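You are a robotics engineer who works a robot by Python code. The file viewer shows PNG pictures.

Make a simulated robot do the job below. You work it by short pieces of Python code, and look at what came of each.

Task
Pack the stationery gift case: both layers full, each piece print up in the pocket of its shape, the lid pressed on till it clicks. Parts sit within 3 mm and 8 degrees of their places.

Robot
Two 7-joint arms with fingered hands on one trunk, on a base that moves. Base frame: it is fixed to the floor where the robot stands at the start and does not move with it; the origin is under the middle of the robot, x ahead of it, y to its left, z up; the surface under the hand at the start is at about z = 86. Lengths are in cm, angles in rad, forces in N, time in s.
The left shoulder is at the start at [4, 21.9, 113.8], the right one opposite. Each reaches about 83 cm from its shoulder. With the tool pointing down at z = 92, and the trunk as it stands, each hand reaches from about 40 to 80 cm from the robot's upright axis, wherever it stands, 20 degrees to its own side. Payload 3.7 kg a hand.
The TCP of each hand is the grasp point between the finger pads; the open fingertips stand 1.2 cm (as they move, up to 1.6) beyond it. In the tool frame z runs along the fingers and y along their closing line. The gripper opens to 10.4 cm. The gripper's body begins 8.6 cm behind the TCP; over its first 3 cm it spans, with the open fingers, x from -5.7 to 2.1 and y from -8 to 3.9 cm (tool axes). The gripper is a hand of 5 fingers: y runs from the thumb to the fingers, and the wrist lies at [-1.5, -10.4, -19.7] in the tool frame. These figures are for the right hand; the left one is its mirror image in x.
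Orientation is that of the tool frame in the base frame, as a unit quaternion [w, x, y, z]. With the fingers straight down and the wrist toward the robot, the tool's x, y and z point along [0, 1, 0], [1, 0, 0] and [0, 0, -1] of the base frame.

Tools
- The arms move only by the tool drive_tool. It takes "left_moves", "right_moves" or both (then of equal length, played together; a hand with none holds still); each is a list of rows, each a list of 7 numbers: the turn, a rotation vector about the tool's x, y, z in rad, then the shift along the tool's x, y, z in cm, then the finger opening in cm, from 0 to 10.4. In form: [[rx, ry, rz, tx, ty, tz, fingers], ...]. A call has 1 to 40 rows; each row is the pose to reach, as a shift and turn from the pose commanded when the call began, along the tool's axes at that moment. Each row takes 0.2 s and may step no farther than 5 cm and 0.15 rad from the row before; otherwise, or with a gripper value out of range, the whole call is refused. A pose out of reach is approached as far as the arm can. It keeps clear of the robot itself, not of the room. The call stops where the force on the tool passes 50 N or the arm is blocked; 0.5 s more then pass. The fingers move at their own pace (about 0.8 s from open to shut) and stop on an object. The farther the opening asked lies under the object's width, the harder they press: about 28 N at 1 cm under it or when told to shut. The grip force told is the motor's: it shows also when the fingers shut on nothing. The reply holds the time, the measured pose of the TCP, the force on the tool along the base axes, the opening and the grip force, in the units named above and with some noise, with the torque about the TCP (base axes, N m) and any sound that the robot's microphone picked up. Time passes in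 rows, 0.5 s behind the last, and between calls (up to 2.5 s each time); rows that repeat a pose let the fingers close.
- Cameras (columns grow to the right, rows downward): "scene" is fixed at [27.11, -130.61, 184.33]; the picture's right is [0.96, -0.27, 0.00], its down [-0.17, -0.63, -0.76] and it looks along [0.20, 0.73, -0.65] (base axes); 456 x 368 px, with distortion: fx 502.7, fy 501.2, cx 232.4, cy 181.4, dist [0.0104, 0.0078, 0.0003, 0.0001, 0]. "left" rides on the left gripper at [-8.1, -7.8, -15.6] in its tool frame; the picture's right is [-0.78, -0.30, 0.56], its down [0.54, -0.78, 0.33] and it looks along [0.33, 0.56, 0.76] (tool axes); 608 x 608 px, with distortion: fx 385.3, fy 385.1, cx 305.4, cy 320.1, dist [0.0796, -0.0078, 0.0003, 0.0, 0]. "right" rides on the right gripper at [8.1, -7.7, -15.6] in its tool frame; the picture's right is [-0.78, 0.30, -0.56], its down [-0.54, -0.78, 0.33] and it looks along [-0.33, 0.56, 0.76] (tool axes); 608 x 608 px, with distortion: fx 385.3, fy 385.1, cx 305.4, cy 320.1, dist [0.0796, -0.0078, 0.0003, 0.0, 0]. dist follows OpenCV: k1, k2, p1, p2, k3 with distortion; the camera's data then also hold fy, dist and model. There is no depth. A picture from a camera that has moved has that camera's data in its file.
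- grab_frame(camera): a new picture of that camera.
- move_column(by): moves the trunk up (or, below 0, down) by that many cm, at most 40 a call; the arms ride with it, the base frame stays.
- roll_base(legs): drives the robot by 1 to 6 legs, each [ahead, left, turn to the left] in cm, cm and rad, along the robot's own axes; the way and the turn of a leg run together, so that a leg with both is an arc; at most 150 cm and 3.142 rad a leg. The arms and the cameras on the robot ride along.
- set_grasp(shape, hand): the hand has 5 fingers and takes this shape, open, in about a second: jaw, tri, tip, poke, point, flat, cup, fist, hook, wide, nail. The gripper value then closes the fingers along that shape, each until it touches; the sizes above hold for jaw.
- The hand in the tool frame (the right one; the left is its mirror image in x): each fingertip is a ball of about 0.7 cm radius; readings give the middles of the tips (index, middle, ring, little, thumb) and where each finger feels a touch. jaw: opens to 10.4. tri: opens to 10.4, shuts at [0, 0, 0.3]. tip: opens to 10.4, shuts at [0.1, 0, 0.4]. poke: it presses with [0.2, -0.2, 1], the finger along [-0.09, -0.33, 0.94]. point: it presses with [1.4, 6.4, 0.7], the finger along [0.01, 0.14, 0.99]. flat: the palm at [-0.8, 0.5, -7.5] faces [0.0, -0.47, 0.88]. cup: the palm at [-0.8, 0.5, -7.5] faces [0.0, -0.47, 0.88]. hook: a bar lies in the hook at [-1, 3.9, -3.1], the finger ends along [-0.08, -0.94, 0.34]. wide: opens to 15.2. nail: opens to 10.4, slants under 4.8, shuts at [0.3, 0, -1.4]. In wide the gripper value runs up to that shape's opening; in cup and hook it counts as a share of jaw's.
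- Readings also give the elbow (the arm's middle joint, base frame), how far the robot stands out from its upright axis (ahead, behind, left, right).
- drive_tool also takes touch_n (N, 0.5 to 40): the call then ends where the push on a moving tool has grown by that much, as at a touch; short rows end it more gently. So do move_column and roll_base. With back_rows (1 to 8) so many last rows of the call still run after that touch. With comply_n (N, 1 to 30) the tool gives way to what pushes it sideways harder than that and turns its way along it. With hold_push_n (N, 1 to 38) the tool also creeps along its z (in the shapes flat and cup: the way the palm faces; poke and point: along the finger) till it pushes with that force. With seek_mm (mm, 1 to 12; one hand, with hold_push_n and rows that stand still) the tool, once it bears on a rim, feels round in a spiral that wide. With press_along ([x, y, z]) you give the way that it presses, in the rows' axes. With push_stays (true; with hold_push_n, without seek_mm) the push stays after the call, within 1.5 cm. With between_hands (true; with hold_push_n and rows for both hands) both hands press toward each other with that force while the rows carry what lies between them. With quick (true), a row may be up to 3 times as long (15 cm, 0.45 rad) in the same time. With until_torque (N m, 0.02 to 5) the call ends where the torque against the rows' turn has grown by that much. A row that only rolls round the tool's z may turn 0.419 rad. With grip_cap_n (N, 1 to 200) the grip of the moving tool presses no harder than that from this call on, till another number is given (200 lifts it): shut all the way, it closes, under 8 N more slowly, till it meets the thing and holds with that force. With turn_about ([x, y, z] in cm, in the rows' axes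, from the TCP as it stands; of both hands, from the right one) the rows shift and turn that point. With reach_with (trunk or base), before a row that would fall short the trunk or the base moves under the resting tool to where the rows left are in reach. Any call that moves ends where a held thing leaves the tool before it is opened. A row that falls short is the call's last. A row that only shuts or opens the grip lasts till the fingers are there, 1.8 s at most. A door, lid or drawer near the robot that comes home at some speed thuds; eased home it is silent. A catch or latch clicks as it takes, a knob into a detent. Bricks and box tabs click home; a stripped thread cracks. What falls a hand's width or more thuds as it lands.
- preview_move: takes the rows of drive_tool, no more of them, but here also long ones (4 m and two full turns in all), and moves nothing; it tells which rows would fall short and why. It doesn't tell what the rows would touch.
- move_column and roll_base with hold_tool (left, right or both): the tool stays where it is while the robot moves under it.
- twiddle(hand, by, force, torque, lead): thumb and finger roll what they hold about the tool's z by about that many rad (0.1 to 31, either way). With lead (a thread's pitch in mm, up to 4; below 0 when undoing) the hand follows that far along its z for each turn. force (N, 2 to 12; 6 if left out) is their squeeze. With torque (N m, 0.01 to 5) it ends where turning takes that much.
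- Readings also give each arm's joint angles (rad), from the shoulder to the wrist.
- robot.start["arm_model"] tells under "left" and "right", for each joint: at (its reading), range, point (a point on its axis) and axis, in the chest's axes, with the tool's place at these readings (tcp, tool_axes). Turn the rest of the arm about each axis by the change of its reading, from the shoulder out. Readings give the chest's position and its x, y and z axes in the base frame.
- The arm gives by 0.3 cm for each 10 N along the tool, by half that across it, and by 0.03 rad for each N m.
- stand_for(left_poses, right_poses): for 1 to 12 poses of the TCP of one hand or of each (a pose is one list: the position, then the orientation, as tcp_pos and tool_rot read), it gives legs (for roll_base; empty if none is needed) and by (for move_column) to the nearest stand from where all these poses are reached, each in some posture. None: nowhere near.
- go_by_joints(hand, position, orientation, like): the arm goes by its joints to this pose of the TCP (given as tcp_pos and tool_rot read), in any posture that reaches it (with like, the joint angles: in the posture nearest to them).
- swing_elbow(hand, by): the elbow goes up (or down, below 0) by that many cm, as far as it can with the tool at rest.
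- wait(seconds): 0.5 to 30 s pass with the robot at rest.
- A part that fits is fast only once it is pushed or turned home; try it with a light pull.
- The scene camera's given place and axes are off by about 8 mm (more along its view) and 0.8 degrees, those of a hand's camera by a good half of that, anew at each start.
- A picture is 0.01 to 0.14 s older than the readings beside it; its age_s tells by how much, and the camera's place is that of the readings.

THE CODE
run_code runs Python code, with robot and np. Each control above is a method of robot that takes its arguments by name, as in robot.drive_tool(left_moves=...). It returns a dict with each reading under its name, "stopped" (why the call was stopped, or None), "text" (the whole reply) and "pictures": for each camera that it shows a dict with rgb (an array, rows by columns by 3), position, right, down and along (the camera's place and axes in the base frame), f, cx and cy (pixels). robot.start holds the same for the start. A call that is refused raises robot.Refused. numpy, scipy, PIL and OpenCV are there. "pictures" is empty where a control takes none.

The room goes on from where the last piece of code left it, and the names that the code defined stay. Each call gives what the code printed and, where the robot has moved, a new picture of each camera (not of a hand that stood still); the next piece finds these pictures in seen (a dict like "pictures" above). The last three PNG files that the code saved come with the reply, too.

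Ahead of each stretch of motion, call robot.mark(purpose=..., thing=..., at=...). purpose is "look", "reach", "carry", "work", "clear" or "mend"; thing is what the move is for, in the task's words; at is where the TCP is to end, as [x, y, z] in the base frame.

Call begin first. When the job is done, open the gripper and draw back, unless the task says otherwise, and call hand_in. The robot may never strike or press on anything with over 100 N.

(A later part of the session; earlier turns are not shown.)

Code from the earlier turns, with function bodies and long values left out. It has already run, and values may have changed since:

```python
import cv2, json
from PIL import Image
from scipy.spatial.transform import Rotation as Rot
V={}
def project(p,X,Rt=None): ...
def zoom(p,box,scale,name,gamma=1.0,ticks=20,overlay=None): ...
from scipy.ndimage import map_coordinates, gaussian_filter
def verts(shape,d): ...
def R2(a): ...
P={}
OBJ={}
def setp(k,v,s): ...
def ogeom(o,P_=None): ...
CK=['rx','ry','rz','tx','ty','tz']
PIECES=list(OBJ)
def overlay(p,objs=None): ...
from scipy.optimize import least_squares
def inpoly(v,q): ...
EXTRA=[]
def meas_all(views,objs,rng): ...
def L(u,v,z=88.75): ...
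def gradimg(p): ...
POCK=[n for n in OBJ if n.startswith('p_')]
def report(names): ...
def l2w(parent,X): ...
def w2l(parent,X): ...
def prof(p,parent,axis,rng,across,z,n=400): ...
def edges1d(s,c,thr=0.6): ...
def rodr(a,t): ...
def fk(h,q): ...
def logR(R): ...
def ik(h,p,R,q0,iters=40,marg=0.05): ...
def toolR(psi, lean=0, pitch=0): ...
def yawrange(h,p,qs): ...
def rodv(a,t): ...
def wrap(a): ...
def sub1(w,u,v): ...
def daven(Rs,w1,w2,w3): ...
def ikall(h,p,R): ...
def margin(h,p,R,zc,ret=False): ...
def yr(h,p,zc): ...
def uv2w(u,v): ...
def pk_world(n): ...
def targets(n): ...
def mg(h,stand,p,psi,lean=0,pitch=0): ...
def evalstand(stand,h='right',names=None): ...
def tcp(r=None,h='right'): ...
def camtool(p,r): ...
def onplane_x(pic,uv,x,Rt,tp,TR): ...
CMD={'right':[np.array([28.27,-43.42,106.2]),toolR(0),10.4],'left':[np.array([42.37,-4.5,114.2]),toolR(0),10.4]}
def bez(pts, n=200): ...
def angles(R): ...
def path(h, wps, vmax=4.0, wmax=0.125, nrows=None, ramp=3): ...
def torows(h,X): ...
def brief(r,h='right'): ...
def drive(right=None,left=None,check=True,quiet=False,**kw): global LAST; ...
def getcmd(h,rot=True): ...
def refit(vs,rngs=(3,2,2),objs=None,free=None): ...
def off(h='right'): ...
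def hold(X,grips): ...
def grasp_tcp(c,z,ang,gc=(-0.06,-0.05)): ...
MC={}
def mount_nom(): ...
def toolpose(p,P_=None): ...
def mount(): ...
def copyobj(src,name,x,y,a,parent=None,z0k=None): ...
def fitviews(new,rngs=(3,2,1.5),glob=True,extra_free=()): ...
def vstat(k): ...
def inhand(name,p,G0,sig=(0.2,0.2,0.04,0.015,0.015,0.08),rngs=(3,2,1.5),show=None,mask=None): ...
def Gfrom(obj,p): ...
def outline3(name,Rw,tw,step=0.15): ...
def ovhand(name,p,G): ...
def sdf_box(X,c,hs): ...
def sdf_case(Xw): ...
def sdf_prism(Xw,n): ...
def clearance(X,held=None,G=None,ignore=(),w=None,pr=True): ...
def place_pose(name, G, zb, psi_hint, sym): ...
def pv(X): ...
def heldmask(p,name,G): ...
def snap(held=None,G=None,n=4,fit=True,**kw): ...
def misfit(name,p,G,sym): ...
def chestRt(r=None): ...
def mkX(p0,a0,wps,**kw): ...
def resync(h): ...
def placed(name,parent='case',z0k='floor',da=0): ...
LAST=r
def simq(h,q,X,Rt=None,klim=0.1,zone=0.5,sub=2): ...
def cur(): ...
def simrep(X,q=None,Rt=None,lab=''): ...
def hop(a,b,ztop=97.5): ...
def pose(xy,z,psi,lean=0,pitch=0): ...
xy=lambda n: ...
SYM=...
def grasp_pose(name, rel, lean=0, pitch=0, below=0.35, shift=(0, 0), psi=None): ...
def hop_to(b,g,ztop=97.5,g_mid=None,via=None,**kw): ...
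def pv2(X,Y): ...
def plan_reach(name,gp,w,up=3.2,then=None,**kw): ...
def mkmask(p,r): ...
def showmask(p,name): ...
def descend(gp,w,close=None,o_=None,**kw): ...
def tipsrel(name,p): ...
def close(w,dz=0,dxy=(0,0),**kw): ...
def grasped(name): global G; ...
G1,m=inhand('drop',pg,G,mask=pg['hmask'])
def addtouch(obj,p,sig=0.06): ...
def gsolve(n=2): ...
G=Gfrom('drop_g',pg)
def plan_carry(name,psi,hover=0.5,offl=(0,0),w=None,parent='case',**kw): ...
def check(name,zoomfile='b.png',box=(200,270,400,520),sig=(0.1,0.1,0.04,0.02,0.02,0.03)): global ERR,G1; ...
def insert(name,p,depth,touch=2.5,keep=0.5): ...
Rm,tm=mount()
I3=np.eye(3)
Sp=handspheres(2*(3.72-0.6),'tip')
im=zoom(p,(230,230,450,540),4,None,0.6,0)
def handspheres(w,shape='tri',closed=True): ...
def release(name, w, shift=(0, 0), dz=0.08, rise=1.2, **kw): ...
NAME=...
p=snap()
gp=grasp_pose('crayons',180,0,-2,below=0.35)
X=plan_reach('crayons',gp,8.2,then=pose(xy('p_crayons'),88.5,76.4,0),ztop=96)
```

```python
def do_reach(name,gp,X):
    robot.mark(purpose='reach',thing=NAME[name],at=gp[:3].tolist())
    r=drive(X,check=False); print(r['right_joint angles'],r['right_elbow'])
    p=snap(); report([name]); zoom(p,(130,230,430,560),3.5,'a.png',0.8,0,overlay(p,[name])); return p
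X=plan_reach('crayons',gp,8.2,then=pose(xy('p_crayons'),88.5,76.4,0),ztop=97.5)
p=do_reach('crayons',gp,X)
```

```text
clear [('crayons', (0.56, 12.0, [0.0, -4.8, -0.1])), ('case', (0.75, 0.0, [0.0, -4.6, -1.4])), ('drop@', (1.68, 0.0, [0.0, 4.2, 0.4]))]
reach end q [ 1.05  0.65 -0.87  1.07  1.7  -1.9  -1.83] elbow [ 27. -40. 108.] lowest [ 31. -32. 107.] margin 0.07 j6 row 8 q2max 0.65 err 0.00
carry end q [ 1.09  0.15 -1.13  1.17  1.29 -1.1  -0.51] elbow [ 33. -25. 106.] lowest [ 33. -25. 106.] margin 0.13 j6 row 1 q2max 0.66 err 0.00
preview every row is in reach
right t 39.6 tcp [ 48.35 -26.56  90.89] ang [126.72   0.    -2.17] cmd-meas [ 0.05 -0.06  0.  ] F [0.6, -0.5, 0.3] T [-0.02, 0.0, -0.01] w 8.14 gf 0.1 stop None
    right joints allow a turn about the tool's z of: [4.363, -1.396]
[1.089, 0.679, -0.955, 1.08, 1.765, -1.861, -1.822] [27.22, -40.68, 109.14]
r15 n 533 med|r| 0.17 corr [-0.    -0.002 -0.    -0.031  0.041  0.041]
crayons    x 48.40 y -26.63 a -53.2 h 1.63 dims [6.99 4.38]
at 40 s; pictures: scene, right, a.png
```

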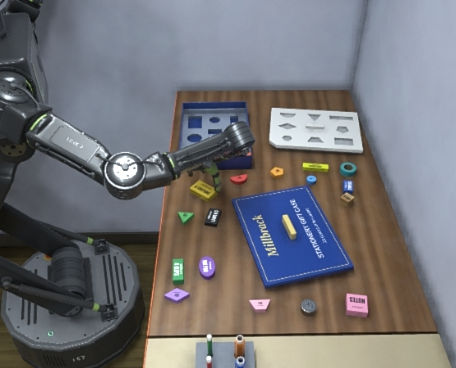

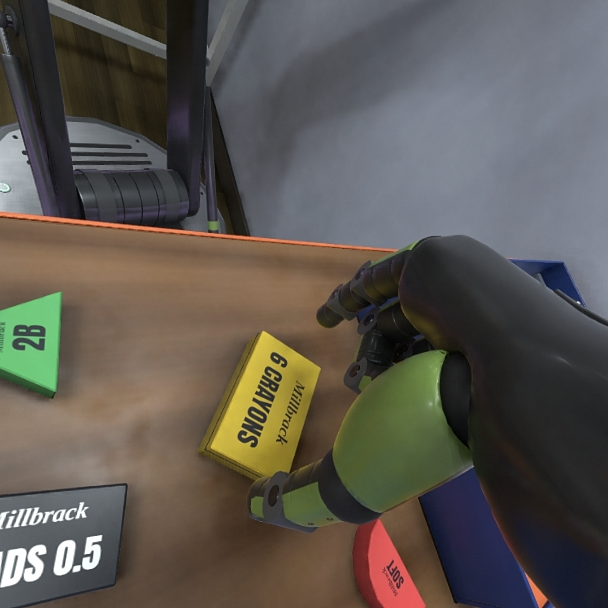

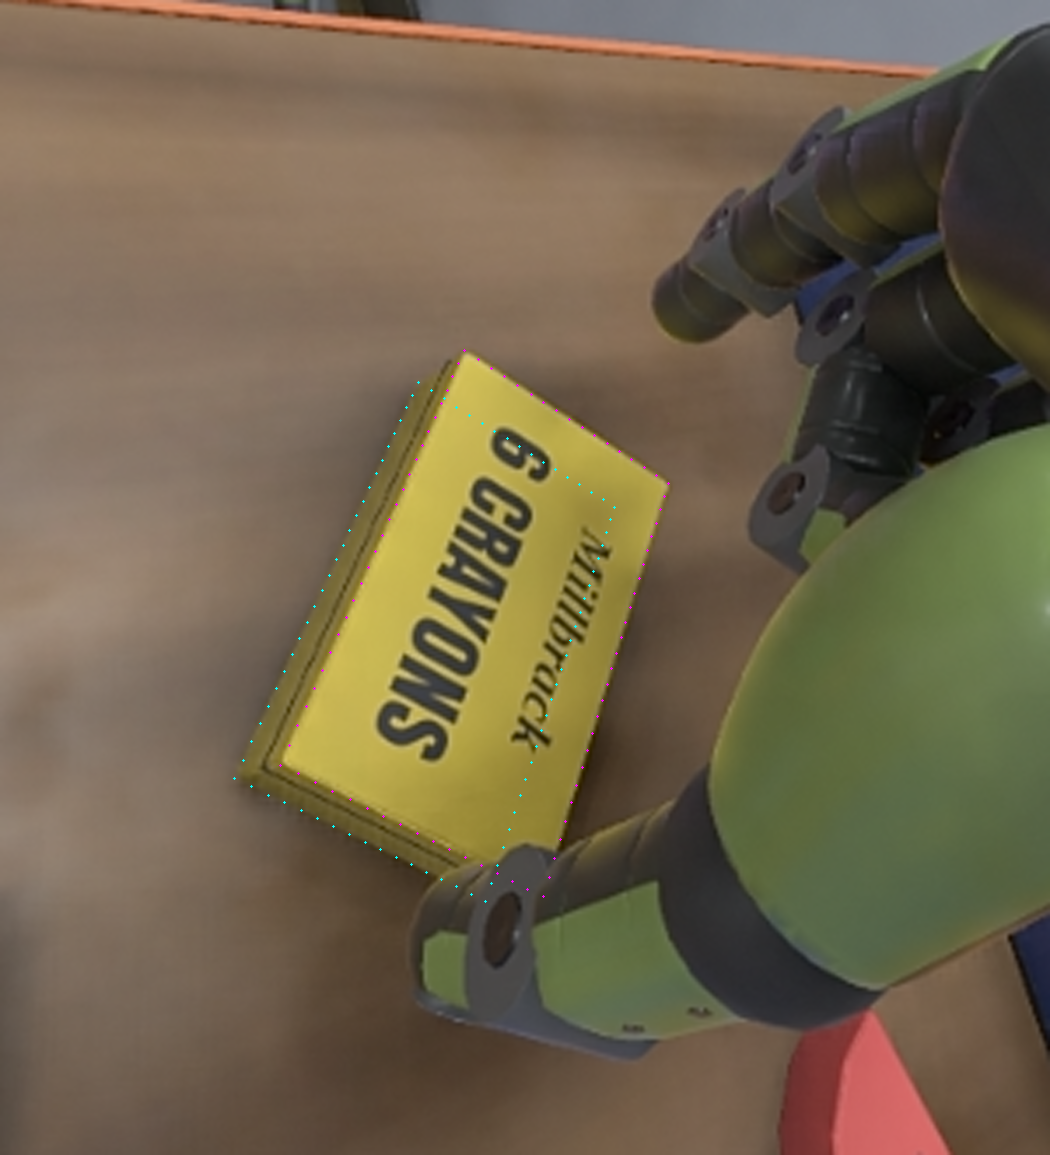

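```python
def do_grasp(name,gp,w_open,w_close):
    r=descend(gp,w_open,close=w_close); pg=grasped(name)
    print('touch res',addtouch(name+'_g',pg).round(2)); gsolve(1)
    global G; G=Gfrom(name+'_g',pg); PG[name]=pg
    zoom(pg,(200,270,400,520),4,'a.png',0.8,0,ovhand(name,pg,G)); return pg
PG={}
gp=grasp_pose('crayons',180,0,-2,below=0.37)
pg=do_grasp('crayons',gp,7.9,5.8)
X=plan_carry('crayons',76,hover=0.9,offl=(0,-0.25),w=6.5)
```

```text
right t 42.1 tcp [ 48.43 -26.61  87.79] ang [126.83   0.    -2.17] cmd-meas [-0.05  0.01 -0.05] F [0.6, -0.6, 0.2] T [0.0, 0.01, 0.03] w 6.45 gf 9.4 stop None
    right_mean force: [0.02, -0.01, -0.06]
    right_touch: [[0.03, 3.46, 0.39], -, -, -, [-0.02, -3.62, 0.26]]
    right joints allow a turn about the tool's z of: [4.363, -1.222]
r16 n 509 med|r| 0.13 corr [ 0.001 -0.002 -0.001 -0.02   0.026  0.058]
crayons    x 48.41 y -26.64 a -53.2 h 1.63 dims [6.99 4.38]
crayons_g  x 48.45 y -26.68 a -53.0 h 1.63 dims [6.99 4.38]
G [ 0.083 -0.056  1.632] tips [[-3.87, 0.08, -0.2], [0.61, 0.95, 5.44], [4.04, 0.06, -0.46]]
touch res [-0.02  0.11]
target [53.403  7.033 89.798] [76.095  0.055 -1.992] 14
clear [('case', (0.7, 14.0, [0.0, 4.0, 0.4]))]
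seated: clear [('case', (0.06, 1.0, [0.1, 4.2, -0.5]))]
carry end q [ 1.13  0.19 -1.18  1.22  1.36 -1.06 -0.48] elbow [ 33. -26. 107.] lowest [ 33. -26. 107.] margin 0.17 j6 row 1 q2max 0.68 err 0.00
preview every row is in reach
at 42 s; pictures: scene, right, a.png
```

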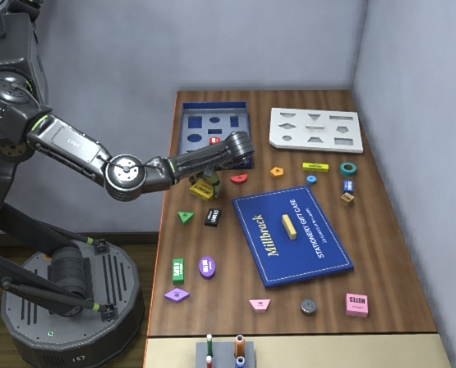

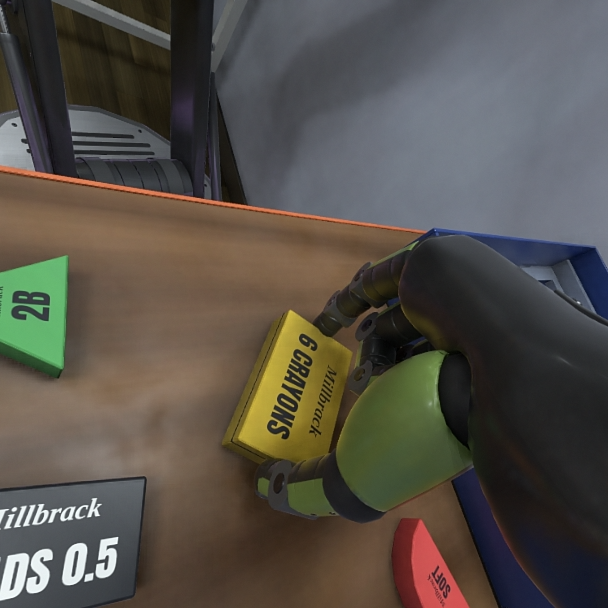

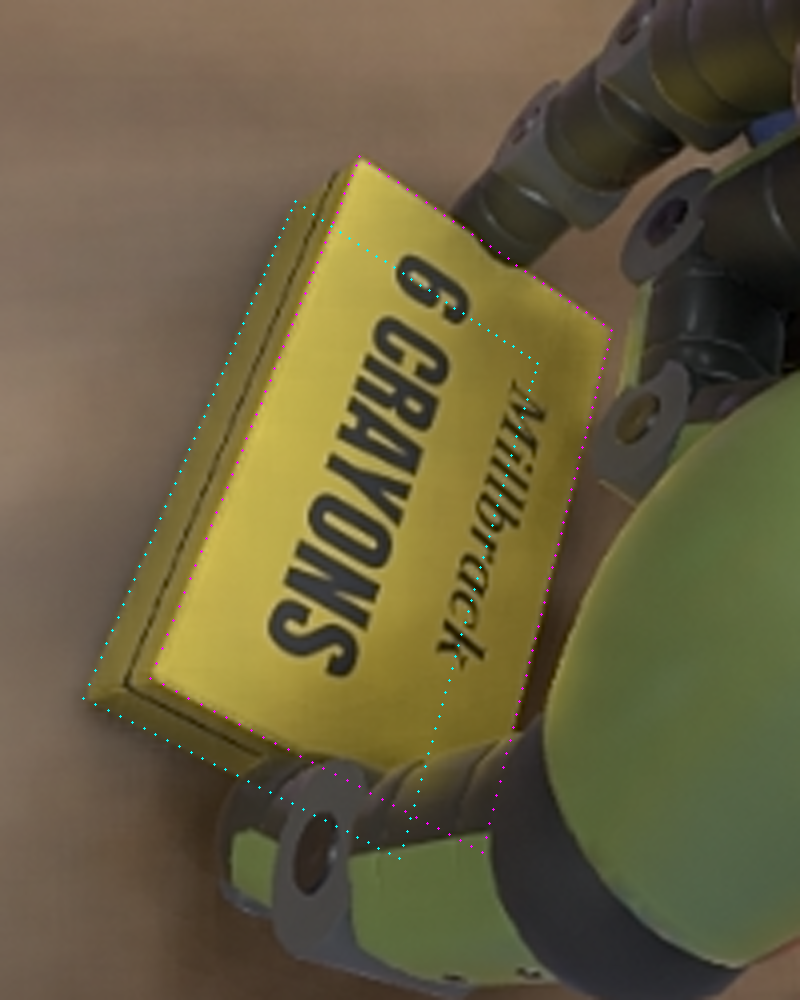

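```python
def do_carry(name,X,**kw):
    robot.mark(purpose='carry',thing=NAME[name],at=(X[-1,:3]-[0,0,0.9]).tolist())
    r=drive(X,check=False); print(r['right_joint angles'],r['right_elbow']); p=check(name,**kw); report(['p_'+name]); return p
p=do_carry('crayons',X)
```

```text
right t 46.1 tcp [53.52  7.   89.77] ang [76.22  0.25 -2.05] cmd-meas [-0.12  0.03  0.03] F [-0.3, -0.3, -0.7] T [-0.03, 0.0, -0.02] w 6.33 gf 10.5 stop None
    right_touch: [[0.07, 3.38, 0.42], -, -, -, [0.1, -3.57, 0.28]]
    right joints allow a turn about the tool's z of: [2.269, -0.698]
[1.096, 0.175, -1.121, 1.211, 1.312, -1.096, -0.494] [32.28, -25.6, 106.67]
r17 n 265 med|r| 0.11 corr [-0.001 -0.     0.001 -0.019  0.056 -0.016]
inhand crayons d [ 0.043 -0.059  0.014] [-0.97 -0.37 -0.85] n 170 med 0.15
   off [ 0.14  -0.219  0.811] yaw -0.06 tilt [0.25 0.02]
   off [ 0.073 -0.247  0.825] yaw -0.91 tilt [1.28 0.15]
   cmd-cam [-0.204 -0.041  0.096] [ 0.04 -0.23 -0.08]
p_crayons  x -6.64 y 8.90 a 90.0 h 1.13 dims [7.17 4.45]
at 46 s; pictures: scene, right, b.png
```

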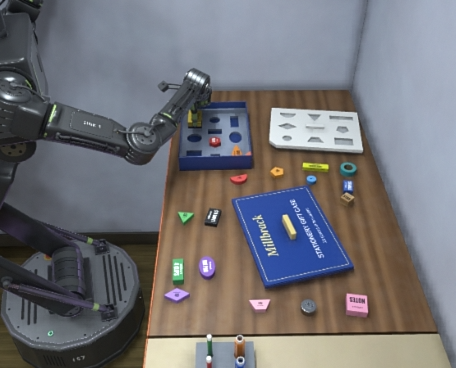

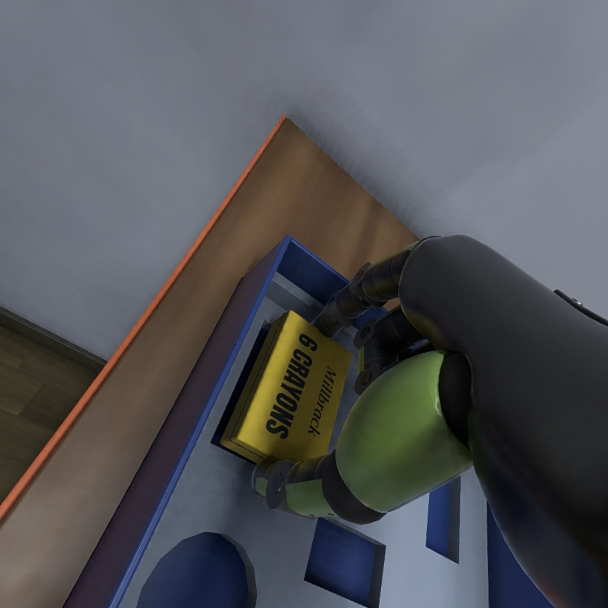

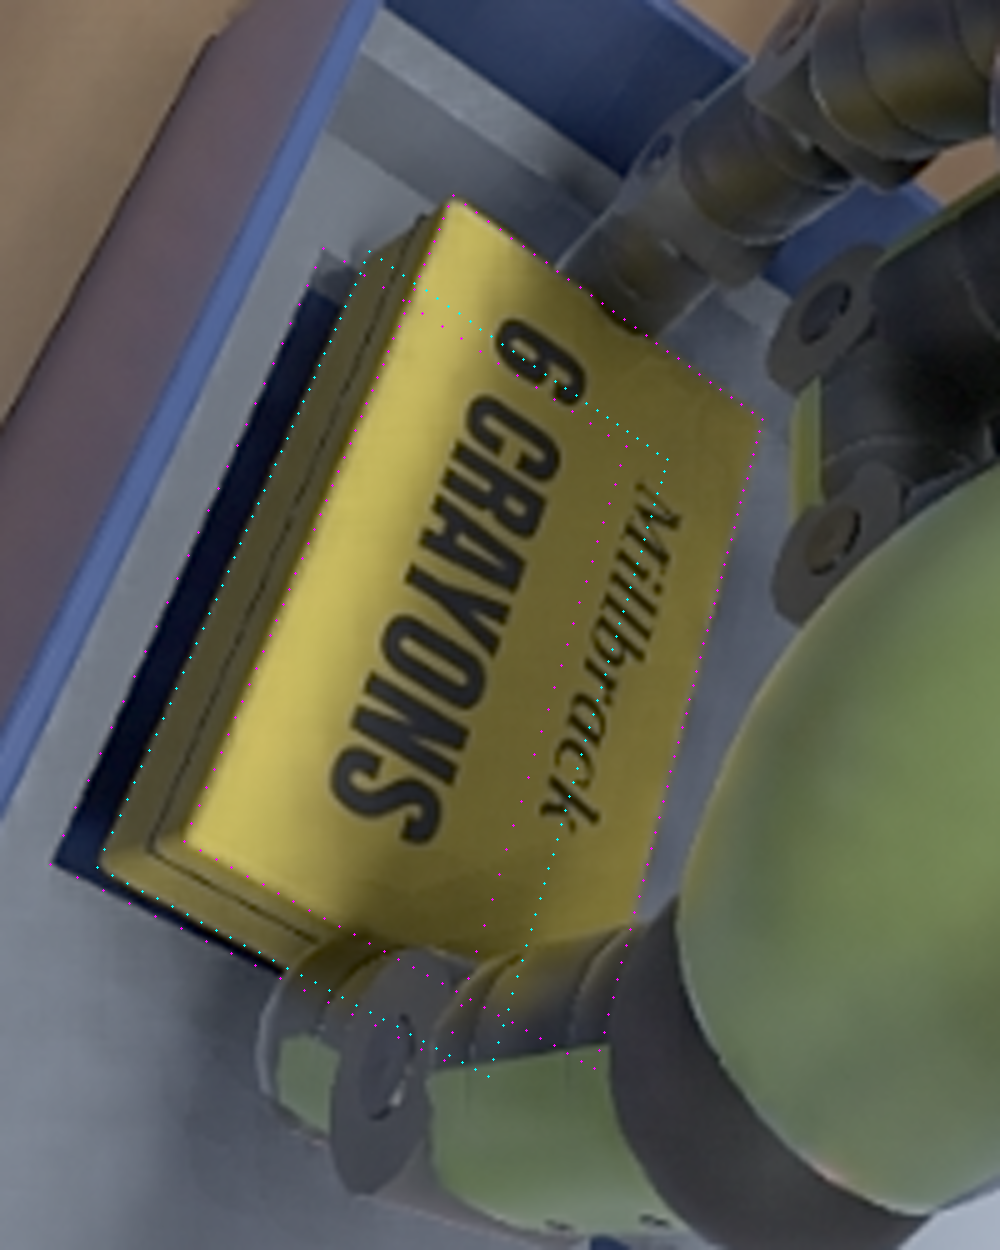

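```python
def tie(n,add,s=0.05):
    o=OBJ['p_'+n]
    for i,a in enumerate(add):
        k1,k2=o['dk'][i],OBJ[n]['dk'][i]; EXTRA.append(([k1,k2],lambda P_,k1=k1,k2=k2,a=a:(P_[k1]-P_[k2]-a)/s))
for n in('crayons','clips','ink','notes','staples','stamp','high','leads'): tie(n,[0.23,0.23])
for n in('tape','sharp','blue'): tie(n,[0.23])
for n in('crayons','tape','notes'): setp('p_%s.x'%n,-6.6,0.015)
for n in('clips','ink','drop'): setp('p_%s.x'%n,6.6,0.015)
P['p_crayons.d1']=4.6;P['p_crayons.d0']=7.22; P['p_stamp.d0']=P['p_stamp.d1']=3.0;P['p_notes.d0']=P['p_notes.d1']=4.83
def remeasure(rng=2):
    for k in MC: MC[k]=meas_all([k],[n for n in V[k]['objs'] if not OBJ[n].get('skip')],rng)
for k in('scene0','left0','l1'): V[k]['wt']=0.05
remeasure(3); gsolve(2); remeasure(1.5); sd=gsolve(2)
report([n for n in OBJ if n in PIECES]+POCK); print('zt',P['zt'],sd['zt'],np.array([P['right.'+k] for k in CK]),P['floor'])
def Gdiff(name,p,sig=(0.15,0.15,0.04,0.03,0.03,0.05)):
    global G
    pg=PG[name]; G=Gfrom(name+'_g',pg); mk=pg['hmask']|p['hmask']
    Ga,_=inhand(name,pg,G,sig=sig,mask=mk); Gb,_=inhand(name,p,G,sig=sig,mask=mk)
    dR=Gb[0]@Ga[0].T; return dR@G[0],Gb[1]+dR@(G[1]-Ga[1])
def check(name,zoomfile='b.png',box=(200,270,400,520),p=None,use=None):
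    global G1,ERR
    if p is None: p=snap(name,G,rngs=(5,3,2,1.5))
    G1=use or Gdiff(name,p)
    E=[misfit(name,p,g,SYM[name]) for g in(G,G1)]
    for e,da,tl in E: print('   off',e.round(3),'case axes',(R2(-P['case.a'])@e[:2]).round(3),'yaw %.2f'%np.degrees(da),'tilt',tl.round(2))
    ERR=E[1][:2]; p['tp']=toolpose(p)[0]; print('   cmd-cam',(CMD['right'][0]-p['tp']).round(3),np.degrees(angles(CMD['right'][1])-angles(toolpose(p)[1])).round(2))
    zoom(p,box,5,zoomfile,0.65,0,overlay(p,['p_'+name])+ovhand(name,p,G1)); return p
p=check('crayons',p=p)
```

```text
crayons    x 48.39 y -26.64 a -53.2 h 1.62 dims [6.98 4.38]
leads      x 48.39 y -37.43 a -118.0 h 1.29 dims [5.49 3.35]
tri        x 41.18 y -35.45 a 7.7 h 1.23 dims [4.42 3.83]
drop       x 39.75 y -43.51 a 6.3 h 1.46 dims [6.45 3.34 0.6 ]
ink        x 42.73 y -53.91 a -99.1 h 1.54 dims [6.07 3.86]
clips      x 35.83 y -53.27 a -100.6 h 1.85 dims [6.34 2.56]
half       x 59.64 y -24.61 a -88.0 h 1.28 dims [5.12 2.55]
pent       x 71.43 y -24.48 a 15.6 h 1.22 dims [2.1]
blue       x 79.88 y -30.29 a -0.0 h 1.28 dims [2.75]
high       x 83.32 y -25.11 a -22.5 h 1.29 dims [7.68 1.96]
tape       x 92.10 y -28.83 a 0.0 h 1.78 dims [4.58]
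staples    x 88.60 y -36.07 a -114.5 h 1.51 dims [4.36 2.51]
stamp      x 86.00 y -41.03 a 27.9 h 2.12 dims [2.79 2.81]
rhomb      x 34.10 y -59.91 a -11.3 h 1.28 dims [5.92 3.53]
hex        x 43.26 y -65.99 a 74.5 h 2.11 dims [1.95]
trap       x 51.86 y -67.77 a -103.4 h 1.26 dims [4.96 2.45 2.52]
sharp      x 62.17 y -71.24 a -0.0 h 1.69 dims [3.48]
notes      x 73.07 y -73.67 a -24.1 h 1.82 dims [4.65 4.57]
p_crayons  x -6.59 y 8.92 a 90.0 h 1.11 dims [7.18 4.59]
p_tape     x -6.59 y -0.00 a -0.0 h 1.11 dims [4.74]
p_notes    x -6.61 y -8.93 a -0.0 h 1.11 dims [4.82 4.79]
p_sharp    x -0.00 y 10.04 a -0.0 h 1.11 dims [3.65]
p_staples  x -0.00 y 3.35 a 0.0 h 1.11 dims [4.59 2.79]
p_hex      x 0.00 y -3.35 a 90.0 h 1.11 dims [2.11]
p_stamp    x 0.00 y -10.05 a -0.0 h 1.11 dims [2.99 2.99]
p_clips    x 6.59 y 8.92 a 90.0 h 1.11 dims [6.58 2.79]
p_ink      x 6.60 y 0.00 a 90.0 h 1.11 dims [6.31 4.11]
p_drop     x 6.60 y -8.58 a 90.0 h 1.11 dims [6.67 3.55 0.73]
p_half     x -8.95 y 6.41 a -90.0 h 2.51 dims [5.39 2.77]
p_tri      x -0.02 y 6.60 a -90.0 h 2.51 dims [4.8  4.16]
p_high     x 8.97 y 6.59 a 0.0 h 2.51 dims [7.9  2.19]
p_rhomb    x -8.94 y 0.00 a 0.0 h 2.51 dims [6.34 3.82]
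p_pent     x 8.91 y -0.01 a -90.0 h 2.51 dims [2.19]
p_blue     x -8.94 y -6.58 a -0.0 h 2.51 dims [2.95]
p_trap     x -0.01 y -6.48 a 90.0 h 2.51 dims [5.26 2.52 2.78]
p_leads    x 8.92 y -6.59 a 0.0 h 2.51 dims [5.74 3.57]
zt 86.17665450227165 0.16716931977299965 [-0.004  0.002 -0.005 -0.1    0.144  0.434] 0.38610587991940265
inhand crayons d [-0.002  0.004  0.002] [0.15 0.01 0.  ] n 168 med 0.06
inhand crayons d [ 0.044 -0.06   0.02 ] [-1.04 -0.46 -0.89] n 170 med 0.14
   off [ 0.045 -0.226  0.862] case axes [ 0.097 -0.209] yaw -0.07 tilt [0.26 0.  ]
   off [-0.028 -0.255  0.88 ] case axes [ 0.033 -0.254] yaw -0.96 tilt [1.53 0.16]
   cmd-cam [-0.208 -0.055  0.089] [ 0.04 -0.23 -0.08]
at 46 s; pictures: b.png
```

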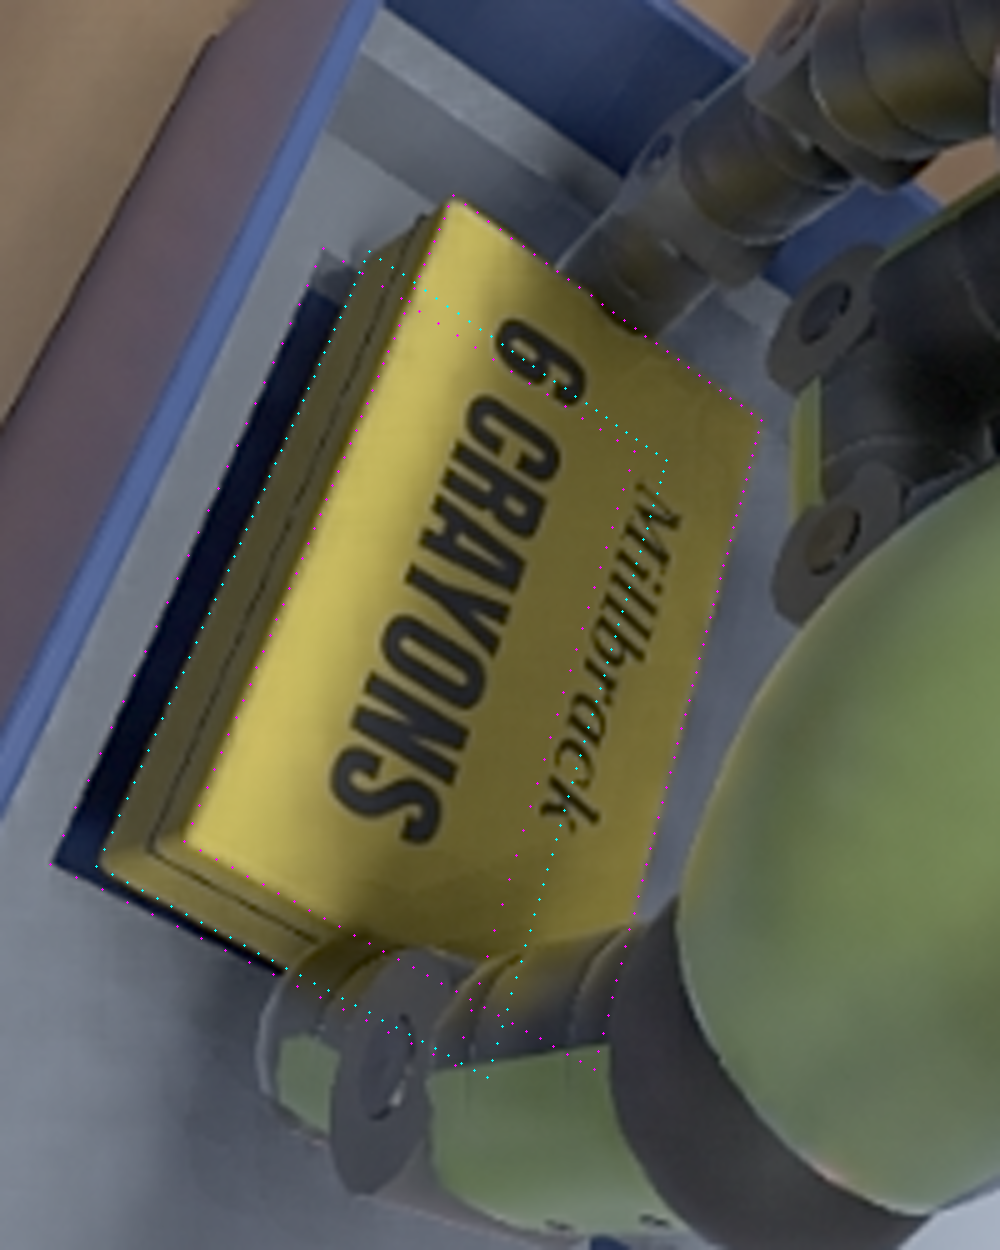

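```python
def target(name,p,zb,keep=0.5,offl=(0,0),G_=None):
    a=cur(); T,an=place_pose(name,G_ or G1,ogeom(OBJ['p_'+name])[2]+zb,a[3],SYM[name] if SYM[name]<20 else 3600)
    T[:2]+=R2(P['case.a'])@np.array(offl,float)
    return T+keep*(CMD['right'][0]-p['tp']),an
def lower(name,p,zb,**kw):
    T,an=target(name,p,zb,**kw); print('to',T,np.degrees(an))
    return drive(path('right',[(T,an,None)],nrows=3,ramp=1),check=False,touch_n=3)
r=lower('crayons',p,0.28,offl=(0,-0.03))
p=check('crayons')
```

```text
to [53.486  7.285 89.157] [77.018 -1.162 -2.443]
right t 47.2 tcp [53.67  7.32 89.13] ang [76.88 -1.   -2.31] cmd-meas [-0.18 -0.04  0.03] F [-1.2, -0.1, -1.4] T [-0.05, 0.0, 0.01] w 6.33 gf 10.5 stop None
    right_touch: [[0.01, 3.41, 0.51], -, -, -, [0.11, -3.6, 0.27]]
    right joints allow a turn about the tool's z of: [2.269, -0.873]
r18 n 249 med|r| 0.11 corr [-0.     0.001 -0.     0.074  0.02  -0.005]
inhand crayons d [-0.002  0.004  0.002] [0.15 0.01 0.  ] n 168 med 0.06
inhand crayons d [ 0.042 -0.068  0.014] [-1.24 -0.43 -1.02] n 171 med 0.15
   off [0.164 0.019 0.193] case axes [0.155 0.058] yaw 0.68 tilt [-1.1   0.02]
   off [ 0.083 -0.007  0.203] case axes [0.082 0.013] yaw -0.35 tilt [0.36 0.11]
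   cmd-cam [-0.19  -0.054  0.122] [ 0.21 -0.13 -0.22]
at 47 s; pictures: scene, right, b.png
```

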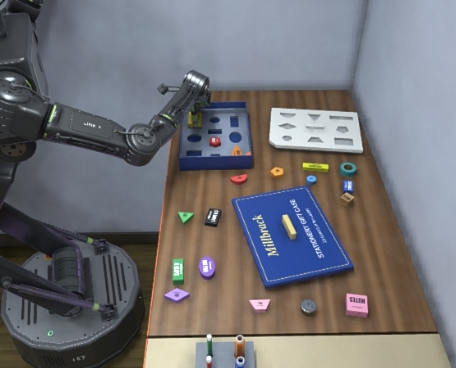

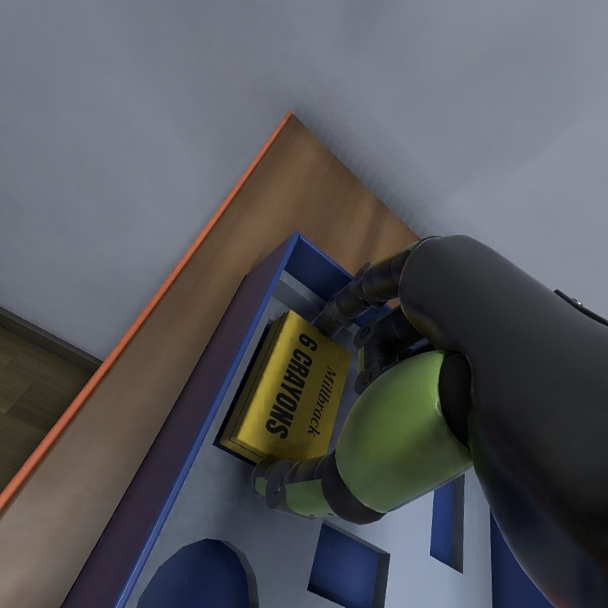

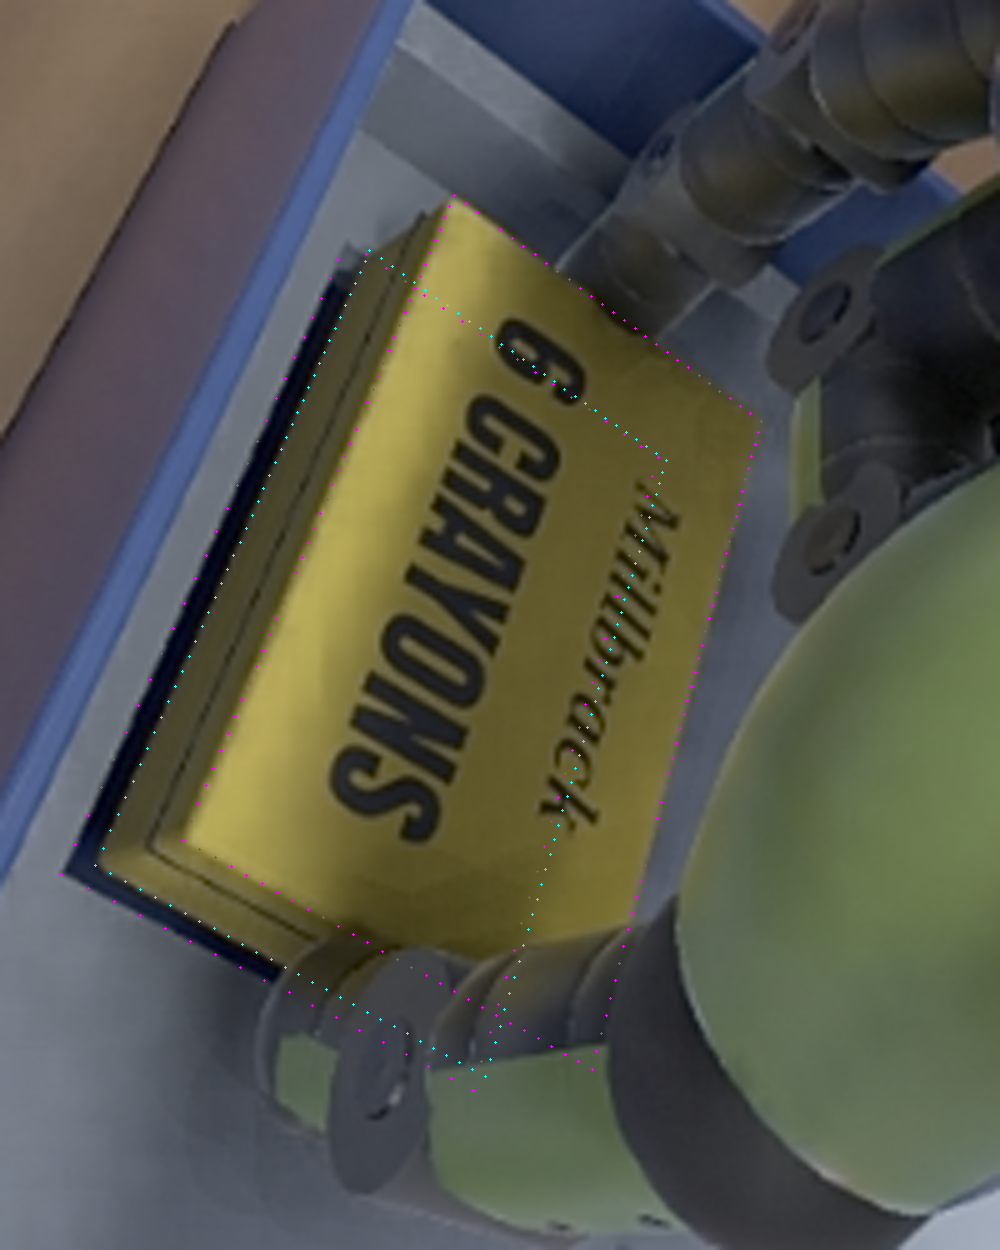

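```python
def insert(name,p,depth,touch=2.5,keep=0.9,offl=(0,0)):
    a=cur(); T,an=target(name,p,0,keep=keep,offl=offl)
    an=a[3:6]+(an-angles(toolpose(p)[1])+np.pi)%(2*np.pi)-np.pi if keep>0.7 else an
    z0=a[2]; z1=T[2]-depth; n=int(np.ceil((z0-z1-0.12)/0.22))+1; zs=np.linspace(z0-0.12,z1,n)
    if np.linalg.norm(T[:2]-a[:2])>0.05: zs=np.r_[z0-0.02,zs]
    X=np.array([np.r_[T[:2],z,an,a[6]] for z in zs]); print('shift',(T[:2]-a[:2]).round(3),np.degrees(an-a[3:6]).round(2),'down',round(z0-z1,2))
    return drive(X,check=False,touch_n=touch)
r=insert('crayons',p,0.33,offl=(0,-0.02),keep=1)
p=check('crayons',use=G1)
```

```text
shift [-0.098 -0.015] [ 0.35 -0.32 -0.19] down 0.53
right t 48.5 tcp [53.57  7.2  88.48] ang [77.33 -1.53 -2.82] cmd-meas [-0.18  0.07  0.14] F [-0.4, -1.0, -1.1] T [-0.03, 0.0, -0.02] w 6.35 gf 10.3 stop None
    right_touch: [[-0.04, 3.44, 0.41], -, -, -, [0.14, -3.65, 0.33]]
    right joints allow a turn about the tool's z of: [2.269, -0.698]
r19 n 197 med|r| 0.12 corr [ 0.    -0.     0.001 -0.111 -0.02   0.011]
   off [-0.028 -0.069 -0.254] case axes [-0.011 -0.074] yaw 1.19 tilt [-1.58 -0.38]
   off [-0.109 -0.096 -0.244] case axes [-0.083 -0.119] yaw 0.16 tilt [-0.12 -0.27]
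   cmd-cam [-0.095  0.028  0.048] [ 0.08 -0.07  0.07]
at 48 s; pictures: scene, right, b.png
```

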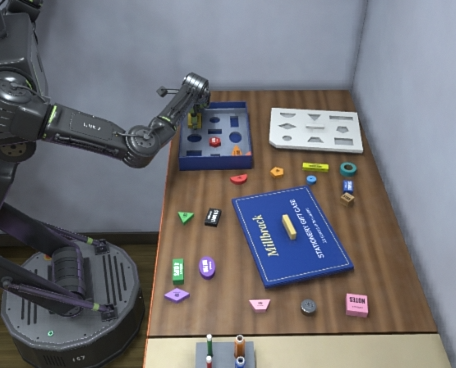

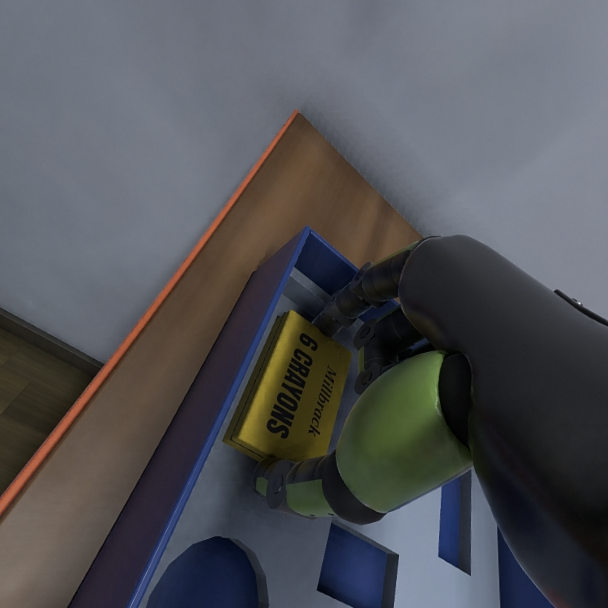

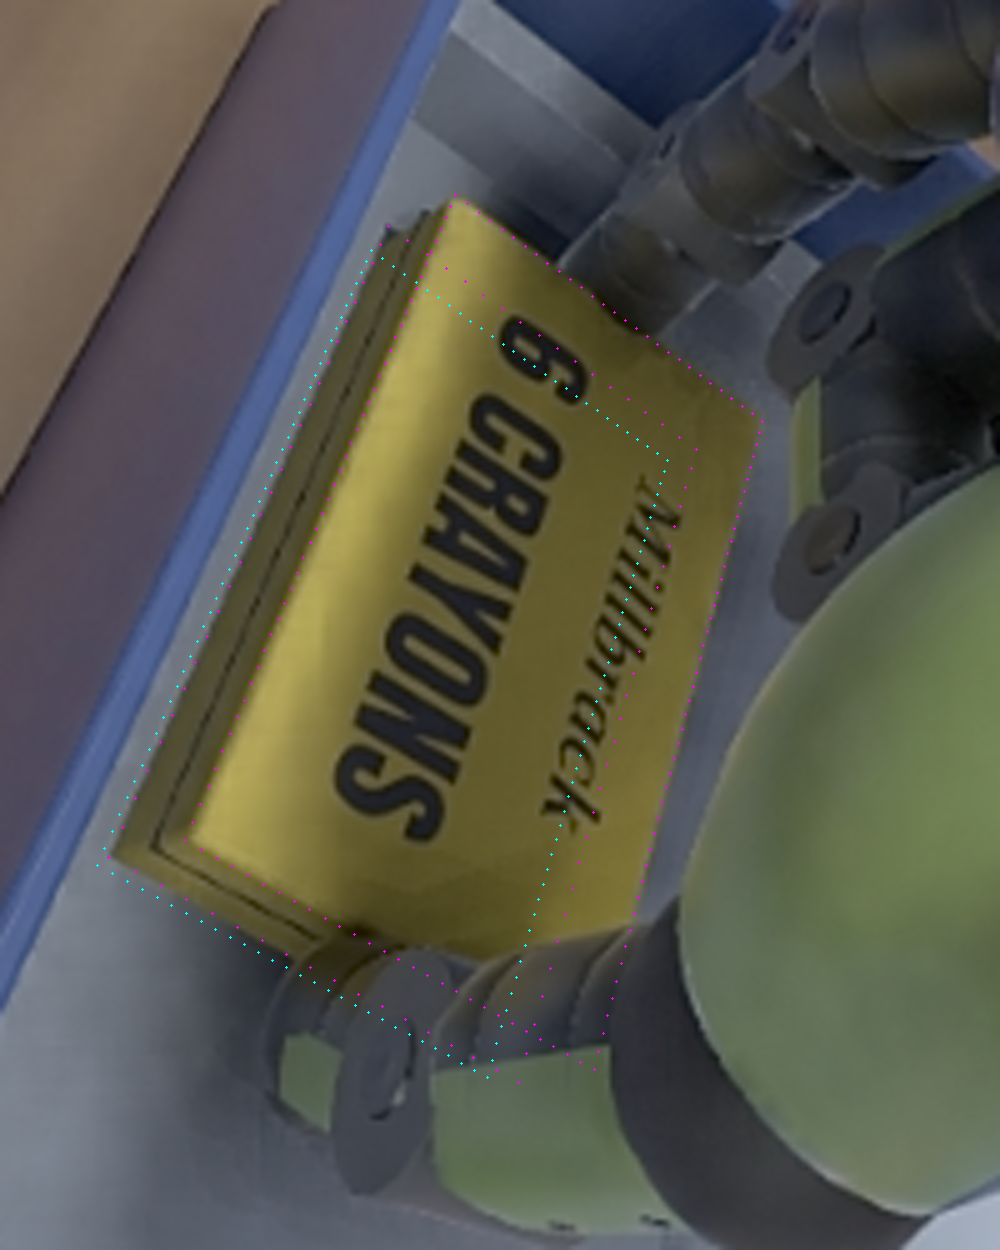

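```python
def topdiff(name,pa,pb,Gr,inset=0.15,sig=(0.3,0.3,0.1,0.1,0.1,0.1)):
    # rigid move of the held piece between two pictures, from the print on its top face and its outline
    o=OBJ[name]; v=verts(o['shape'],[P[k] for k in o['dk']]); h=P[o['hk']]; Rm,tm=mount()
    g=np.mgrid[-4:4:0.04,-3:3:0.04].reshape(2,-1).T; g=g[inpoly(v*(1-inset/np.linalg.norm(v,axis=1).min()),g)]; X=np.c_[g,np.full(len(g),h)]
    def feat(p):
        L=np.log(gaussian_filter(p['img'].mean(2),0.7)+8); return L-gaussian_filter(L,3.5)
    Fa,Fb=feat(pa),feat(pb)
    def uvs(d): return project(pa,(X@Rot.from_rotvec(d[3:]).as_matrix().T+d[:3])@Gr[0].T+Gr[1],(Rm,tm))
    u0=uvs(np.zeros(6)); mk=(pa['hmask']|pb['hmask'])[np.round(u0[:,1]).astype(int),np.round(u0[:,0]).astype(int)]; X=X[~mk]; u0=u0[~mk]
    a=map_coordinates(Fa,[u0[:,1],u0[:,0]],order=1); sc=a.std()
    def f(x):
        u=uvs(x[:6]); return np.r_[(map_coordinates(Fb,[u[:,1],u[:,0]],order=1)*x[6]-a)/sc/1.0,x[:6]/np.array(sig)]
    s=least_squares(f,np.r_[np.zeros(6),1],x_scale=np.r_[.1,.1,.1,.02,.02,.02,1],diff_step=None); d=s.x
    print('topdiff',d[:3].round(3),np.degrees(d[3:6]).round(2),'rms %.2f'%np.sqrt(np.mean(s.fun[:-6]**2)))
    return Gr[0]@Rot.from_rotvec(d[3:6]).as_matrix(),Gr[1]+Gr[0]@d[:3]
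Gt=topdiff('crayons',pg,V['r18'],G); print(misfit('crayons',V['r18'],Gt,2))
Gt=topdiff('crayons',pg,p,G); print(misfit('crayons',p,Gt,2))
tp,TR=toolpose(p); o=OBJ['crayons']; v=verts('rect',[P[k] for k in o['dk']])
print(w2l('case',tp+(np.c_[v,np.zeros(4)]@Gt[0].T+Gt[1])@TR.T)-[0,0,P['ins.h']]); print(w2l('case',np.c_[ogeom(OBJ['p_crayons'])[0],np.zeros(4)])[:,:2])
zoom(p,(210,400,290,480),12,'a.png',0.6,0);
```

```text
topdiff [-0.001 -0.049 -0.026] [-0.73  0.04 -0.84] rms 0.23
(array([0.123, 0.028, 0.184]), np.float64(-0.002495891821032714), array([-0.397, -0.191]))
topdiff [-0.019 -0.046 -0.012] [-1.28  0.   -0.68] rms 0.24
(array([-0.068, -0.041, -0.267]), np.float64(0.008788938214955522), array([-0.324, -0.669]))
[[-8.807  5.351 -0.318]
 [-4.428  5.391 -0.305]
 [-4.491 12.372 -0.217]
 [-8.87  12.333 -0.229]]
[[-4.3   12.51 ]
 [-8.887 12.509]
 [-8.885  5.324]
 [-4.298  5.325]]
at 48 s; pictures: a.png
```

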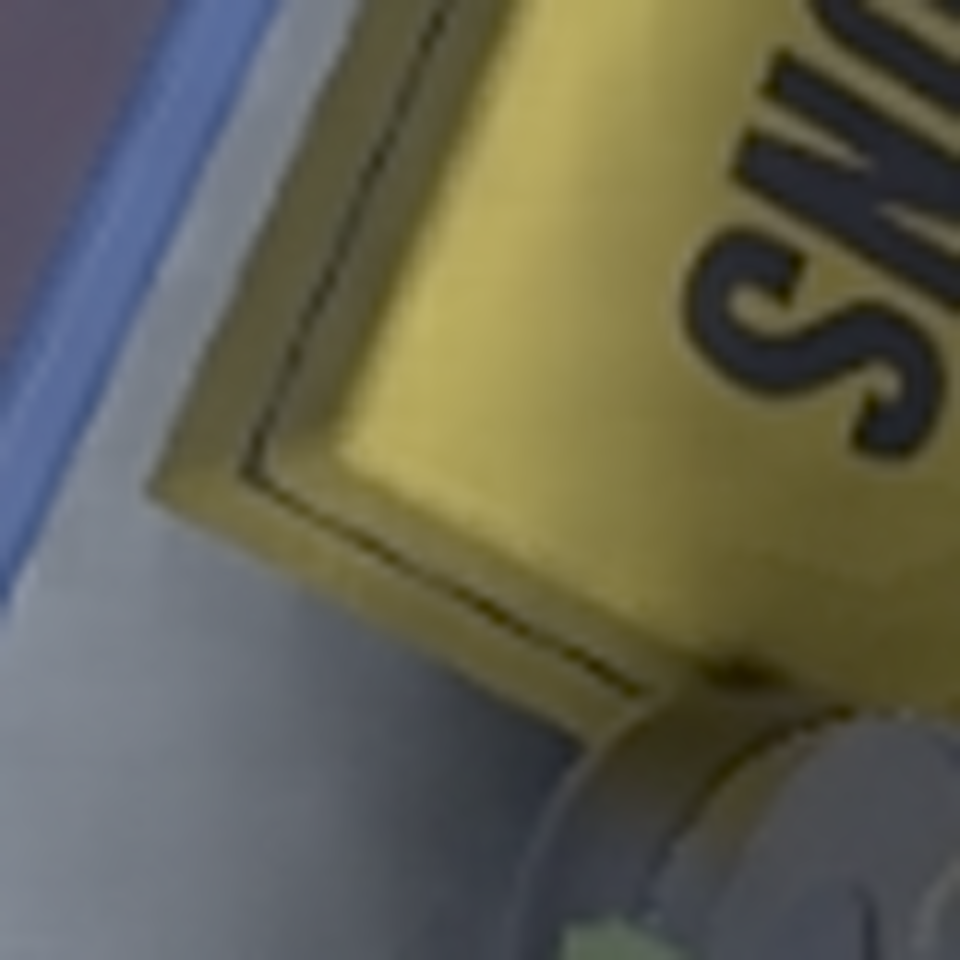

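```python
r=release('crayons',7.5,shift=(0.02,-0.06),dz=0.02,rise=2.0)
p=snap(); report(['crayons@','p_crayons','case'])
zoom(p,(180,270,400,520),5,'b.png',0.6,0,overlay(p,['crayons@','p_crayons']))
gp=grasp_pose('ink',180,-12,0,below=0.36); print(gp[:3],np.degrees(gp[3:]))
X=plan_reach('ink',gp,7.4,then=pose(xy('p_ink'),88.5,76.4,-12),ztop=97.5); print(len(X))
```

```text
right t 50.4 tcp [53.6   7.12 90.68] ang [77.33 -1.53 -2.82] cmd-meas [-0.21  0.09 -0.04] F [1.0, 0.0, 0.2] T [0.0, 0.04, 0.0] w 7.39 gf 0.1 stop None
    right joints allow a turn about the tool's z of: [2.269, -0.873]
r20 n 292 med|r| 0.12 corr [ 0.002 -0.001  0.001 -0.074 -0.093  0.119]
crayons@   x -6.74 y 8.85 a 90.4 h 1.62 dims [6.98 4.38]
p_crayons  x -6.59 y 8.92 a 90.0 h 1.11 dims [7.18 4.59]
case       x 57.75 y -2.93 a -13.7 h 5.27 dims [21.8 29.8]
[ 42.671 -53.847  87.679] [ 80.873 -12.      0.   ]
clear [('case', (0.47, 0.0, [0.1, 4.7, -0.9])), ('ink', (0.59, 21.0, [0.0, -4.4, 0.3])), ('crayons@', (1.5, 0.0, [0.0, -4.4, 0.3]))]
reach end q [ 0.71  1.29 -0.71  1.02  2.06 -1.45 -1.91] elbow [ 12. -52. 114.] lowest [ 33. -26. 107.] margin 0.55 j6 row 18 q2max 1.35 err 0.00
carry end q [ 1.14  0.24 -1.04  0.89  1.37 -1.04 -0.97] elbow [ 33. -27. 108.] lowest [ 33. -27. 108.] margin 0.58 j6 row 1 q2max 1.31 err 0.00
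preview every row is in reach
20
at 50 s; pictures: scene, right, b.png
```

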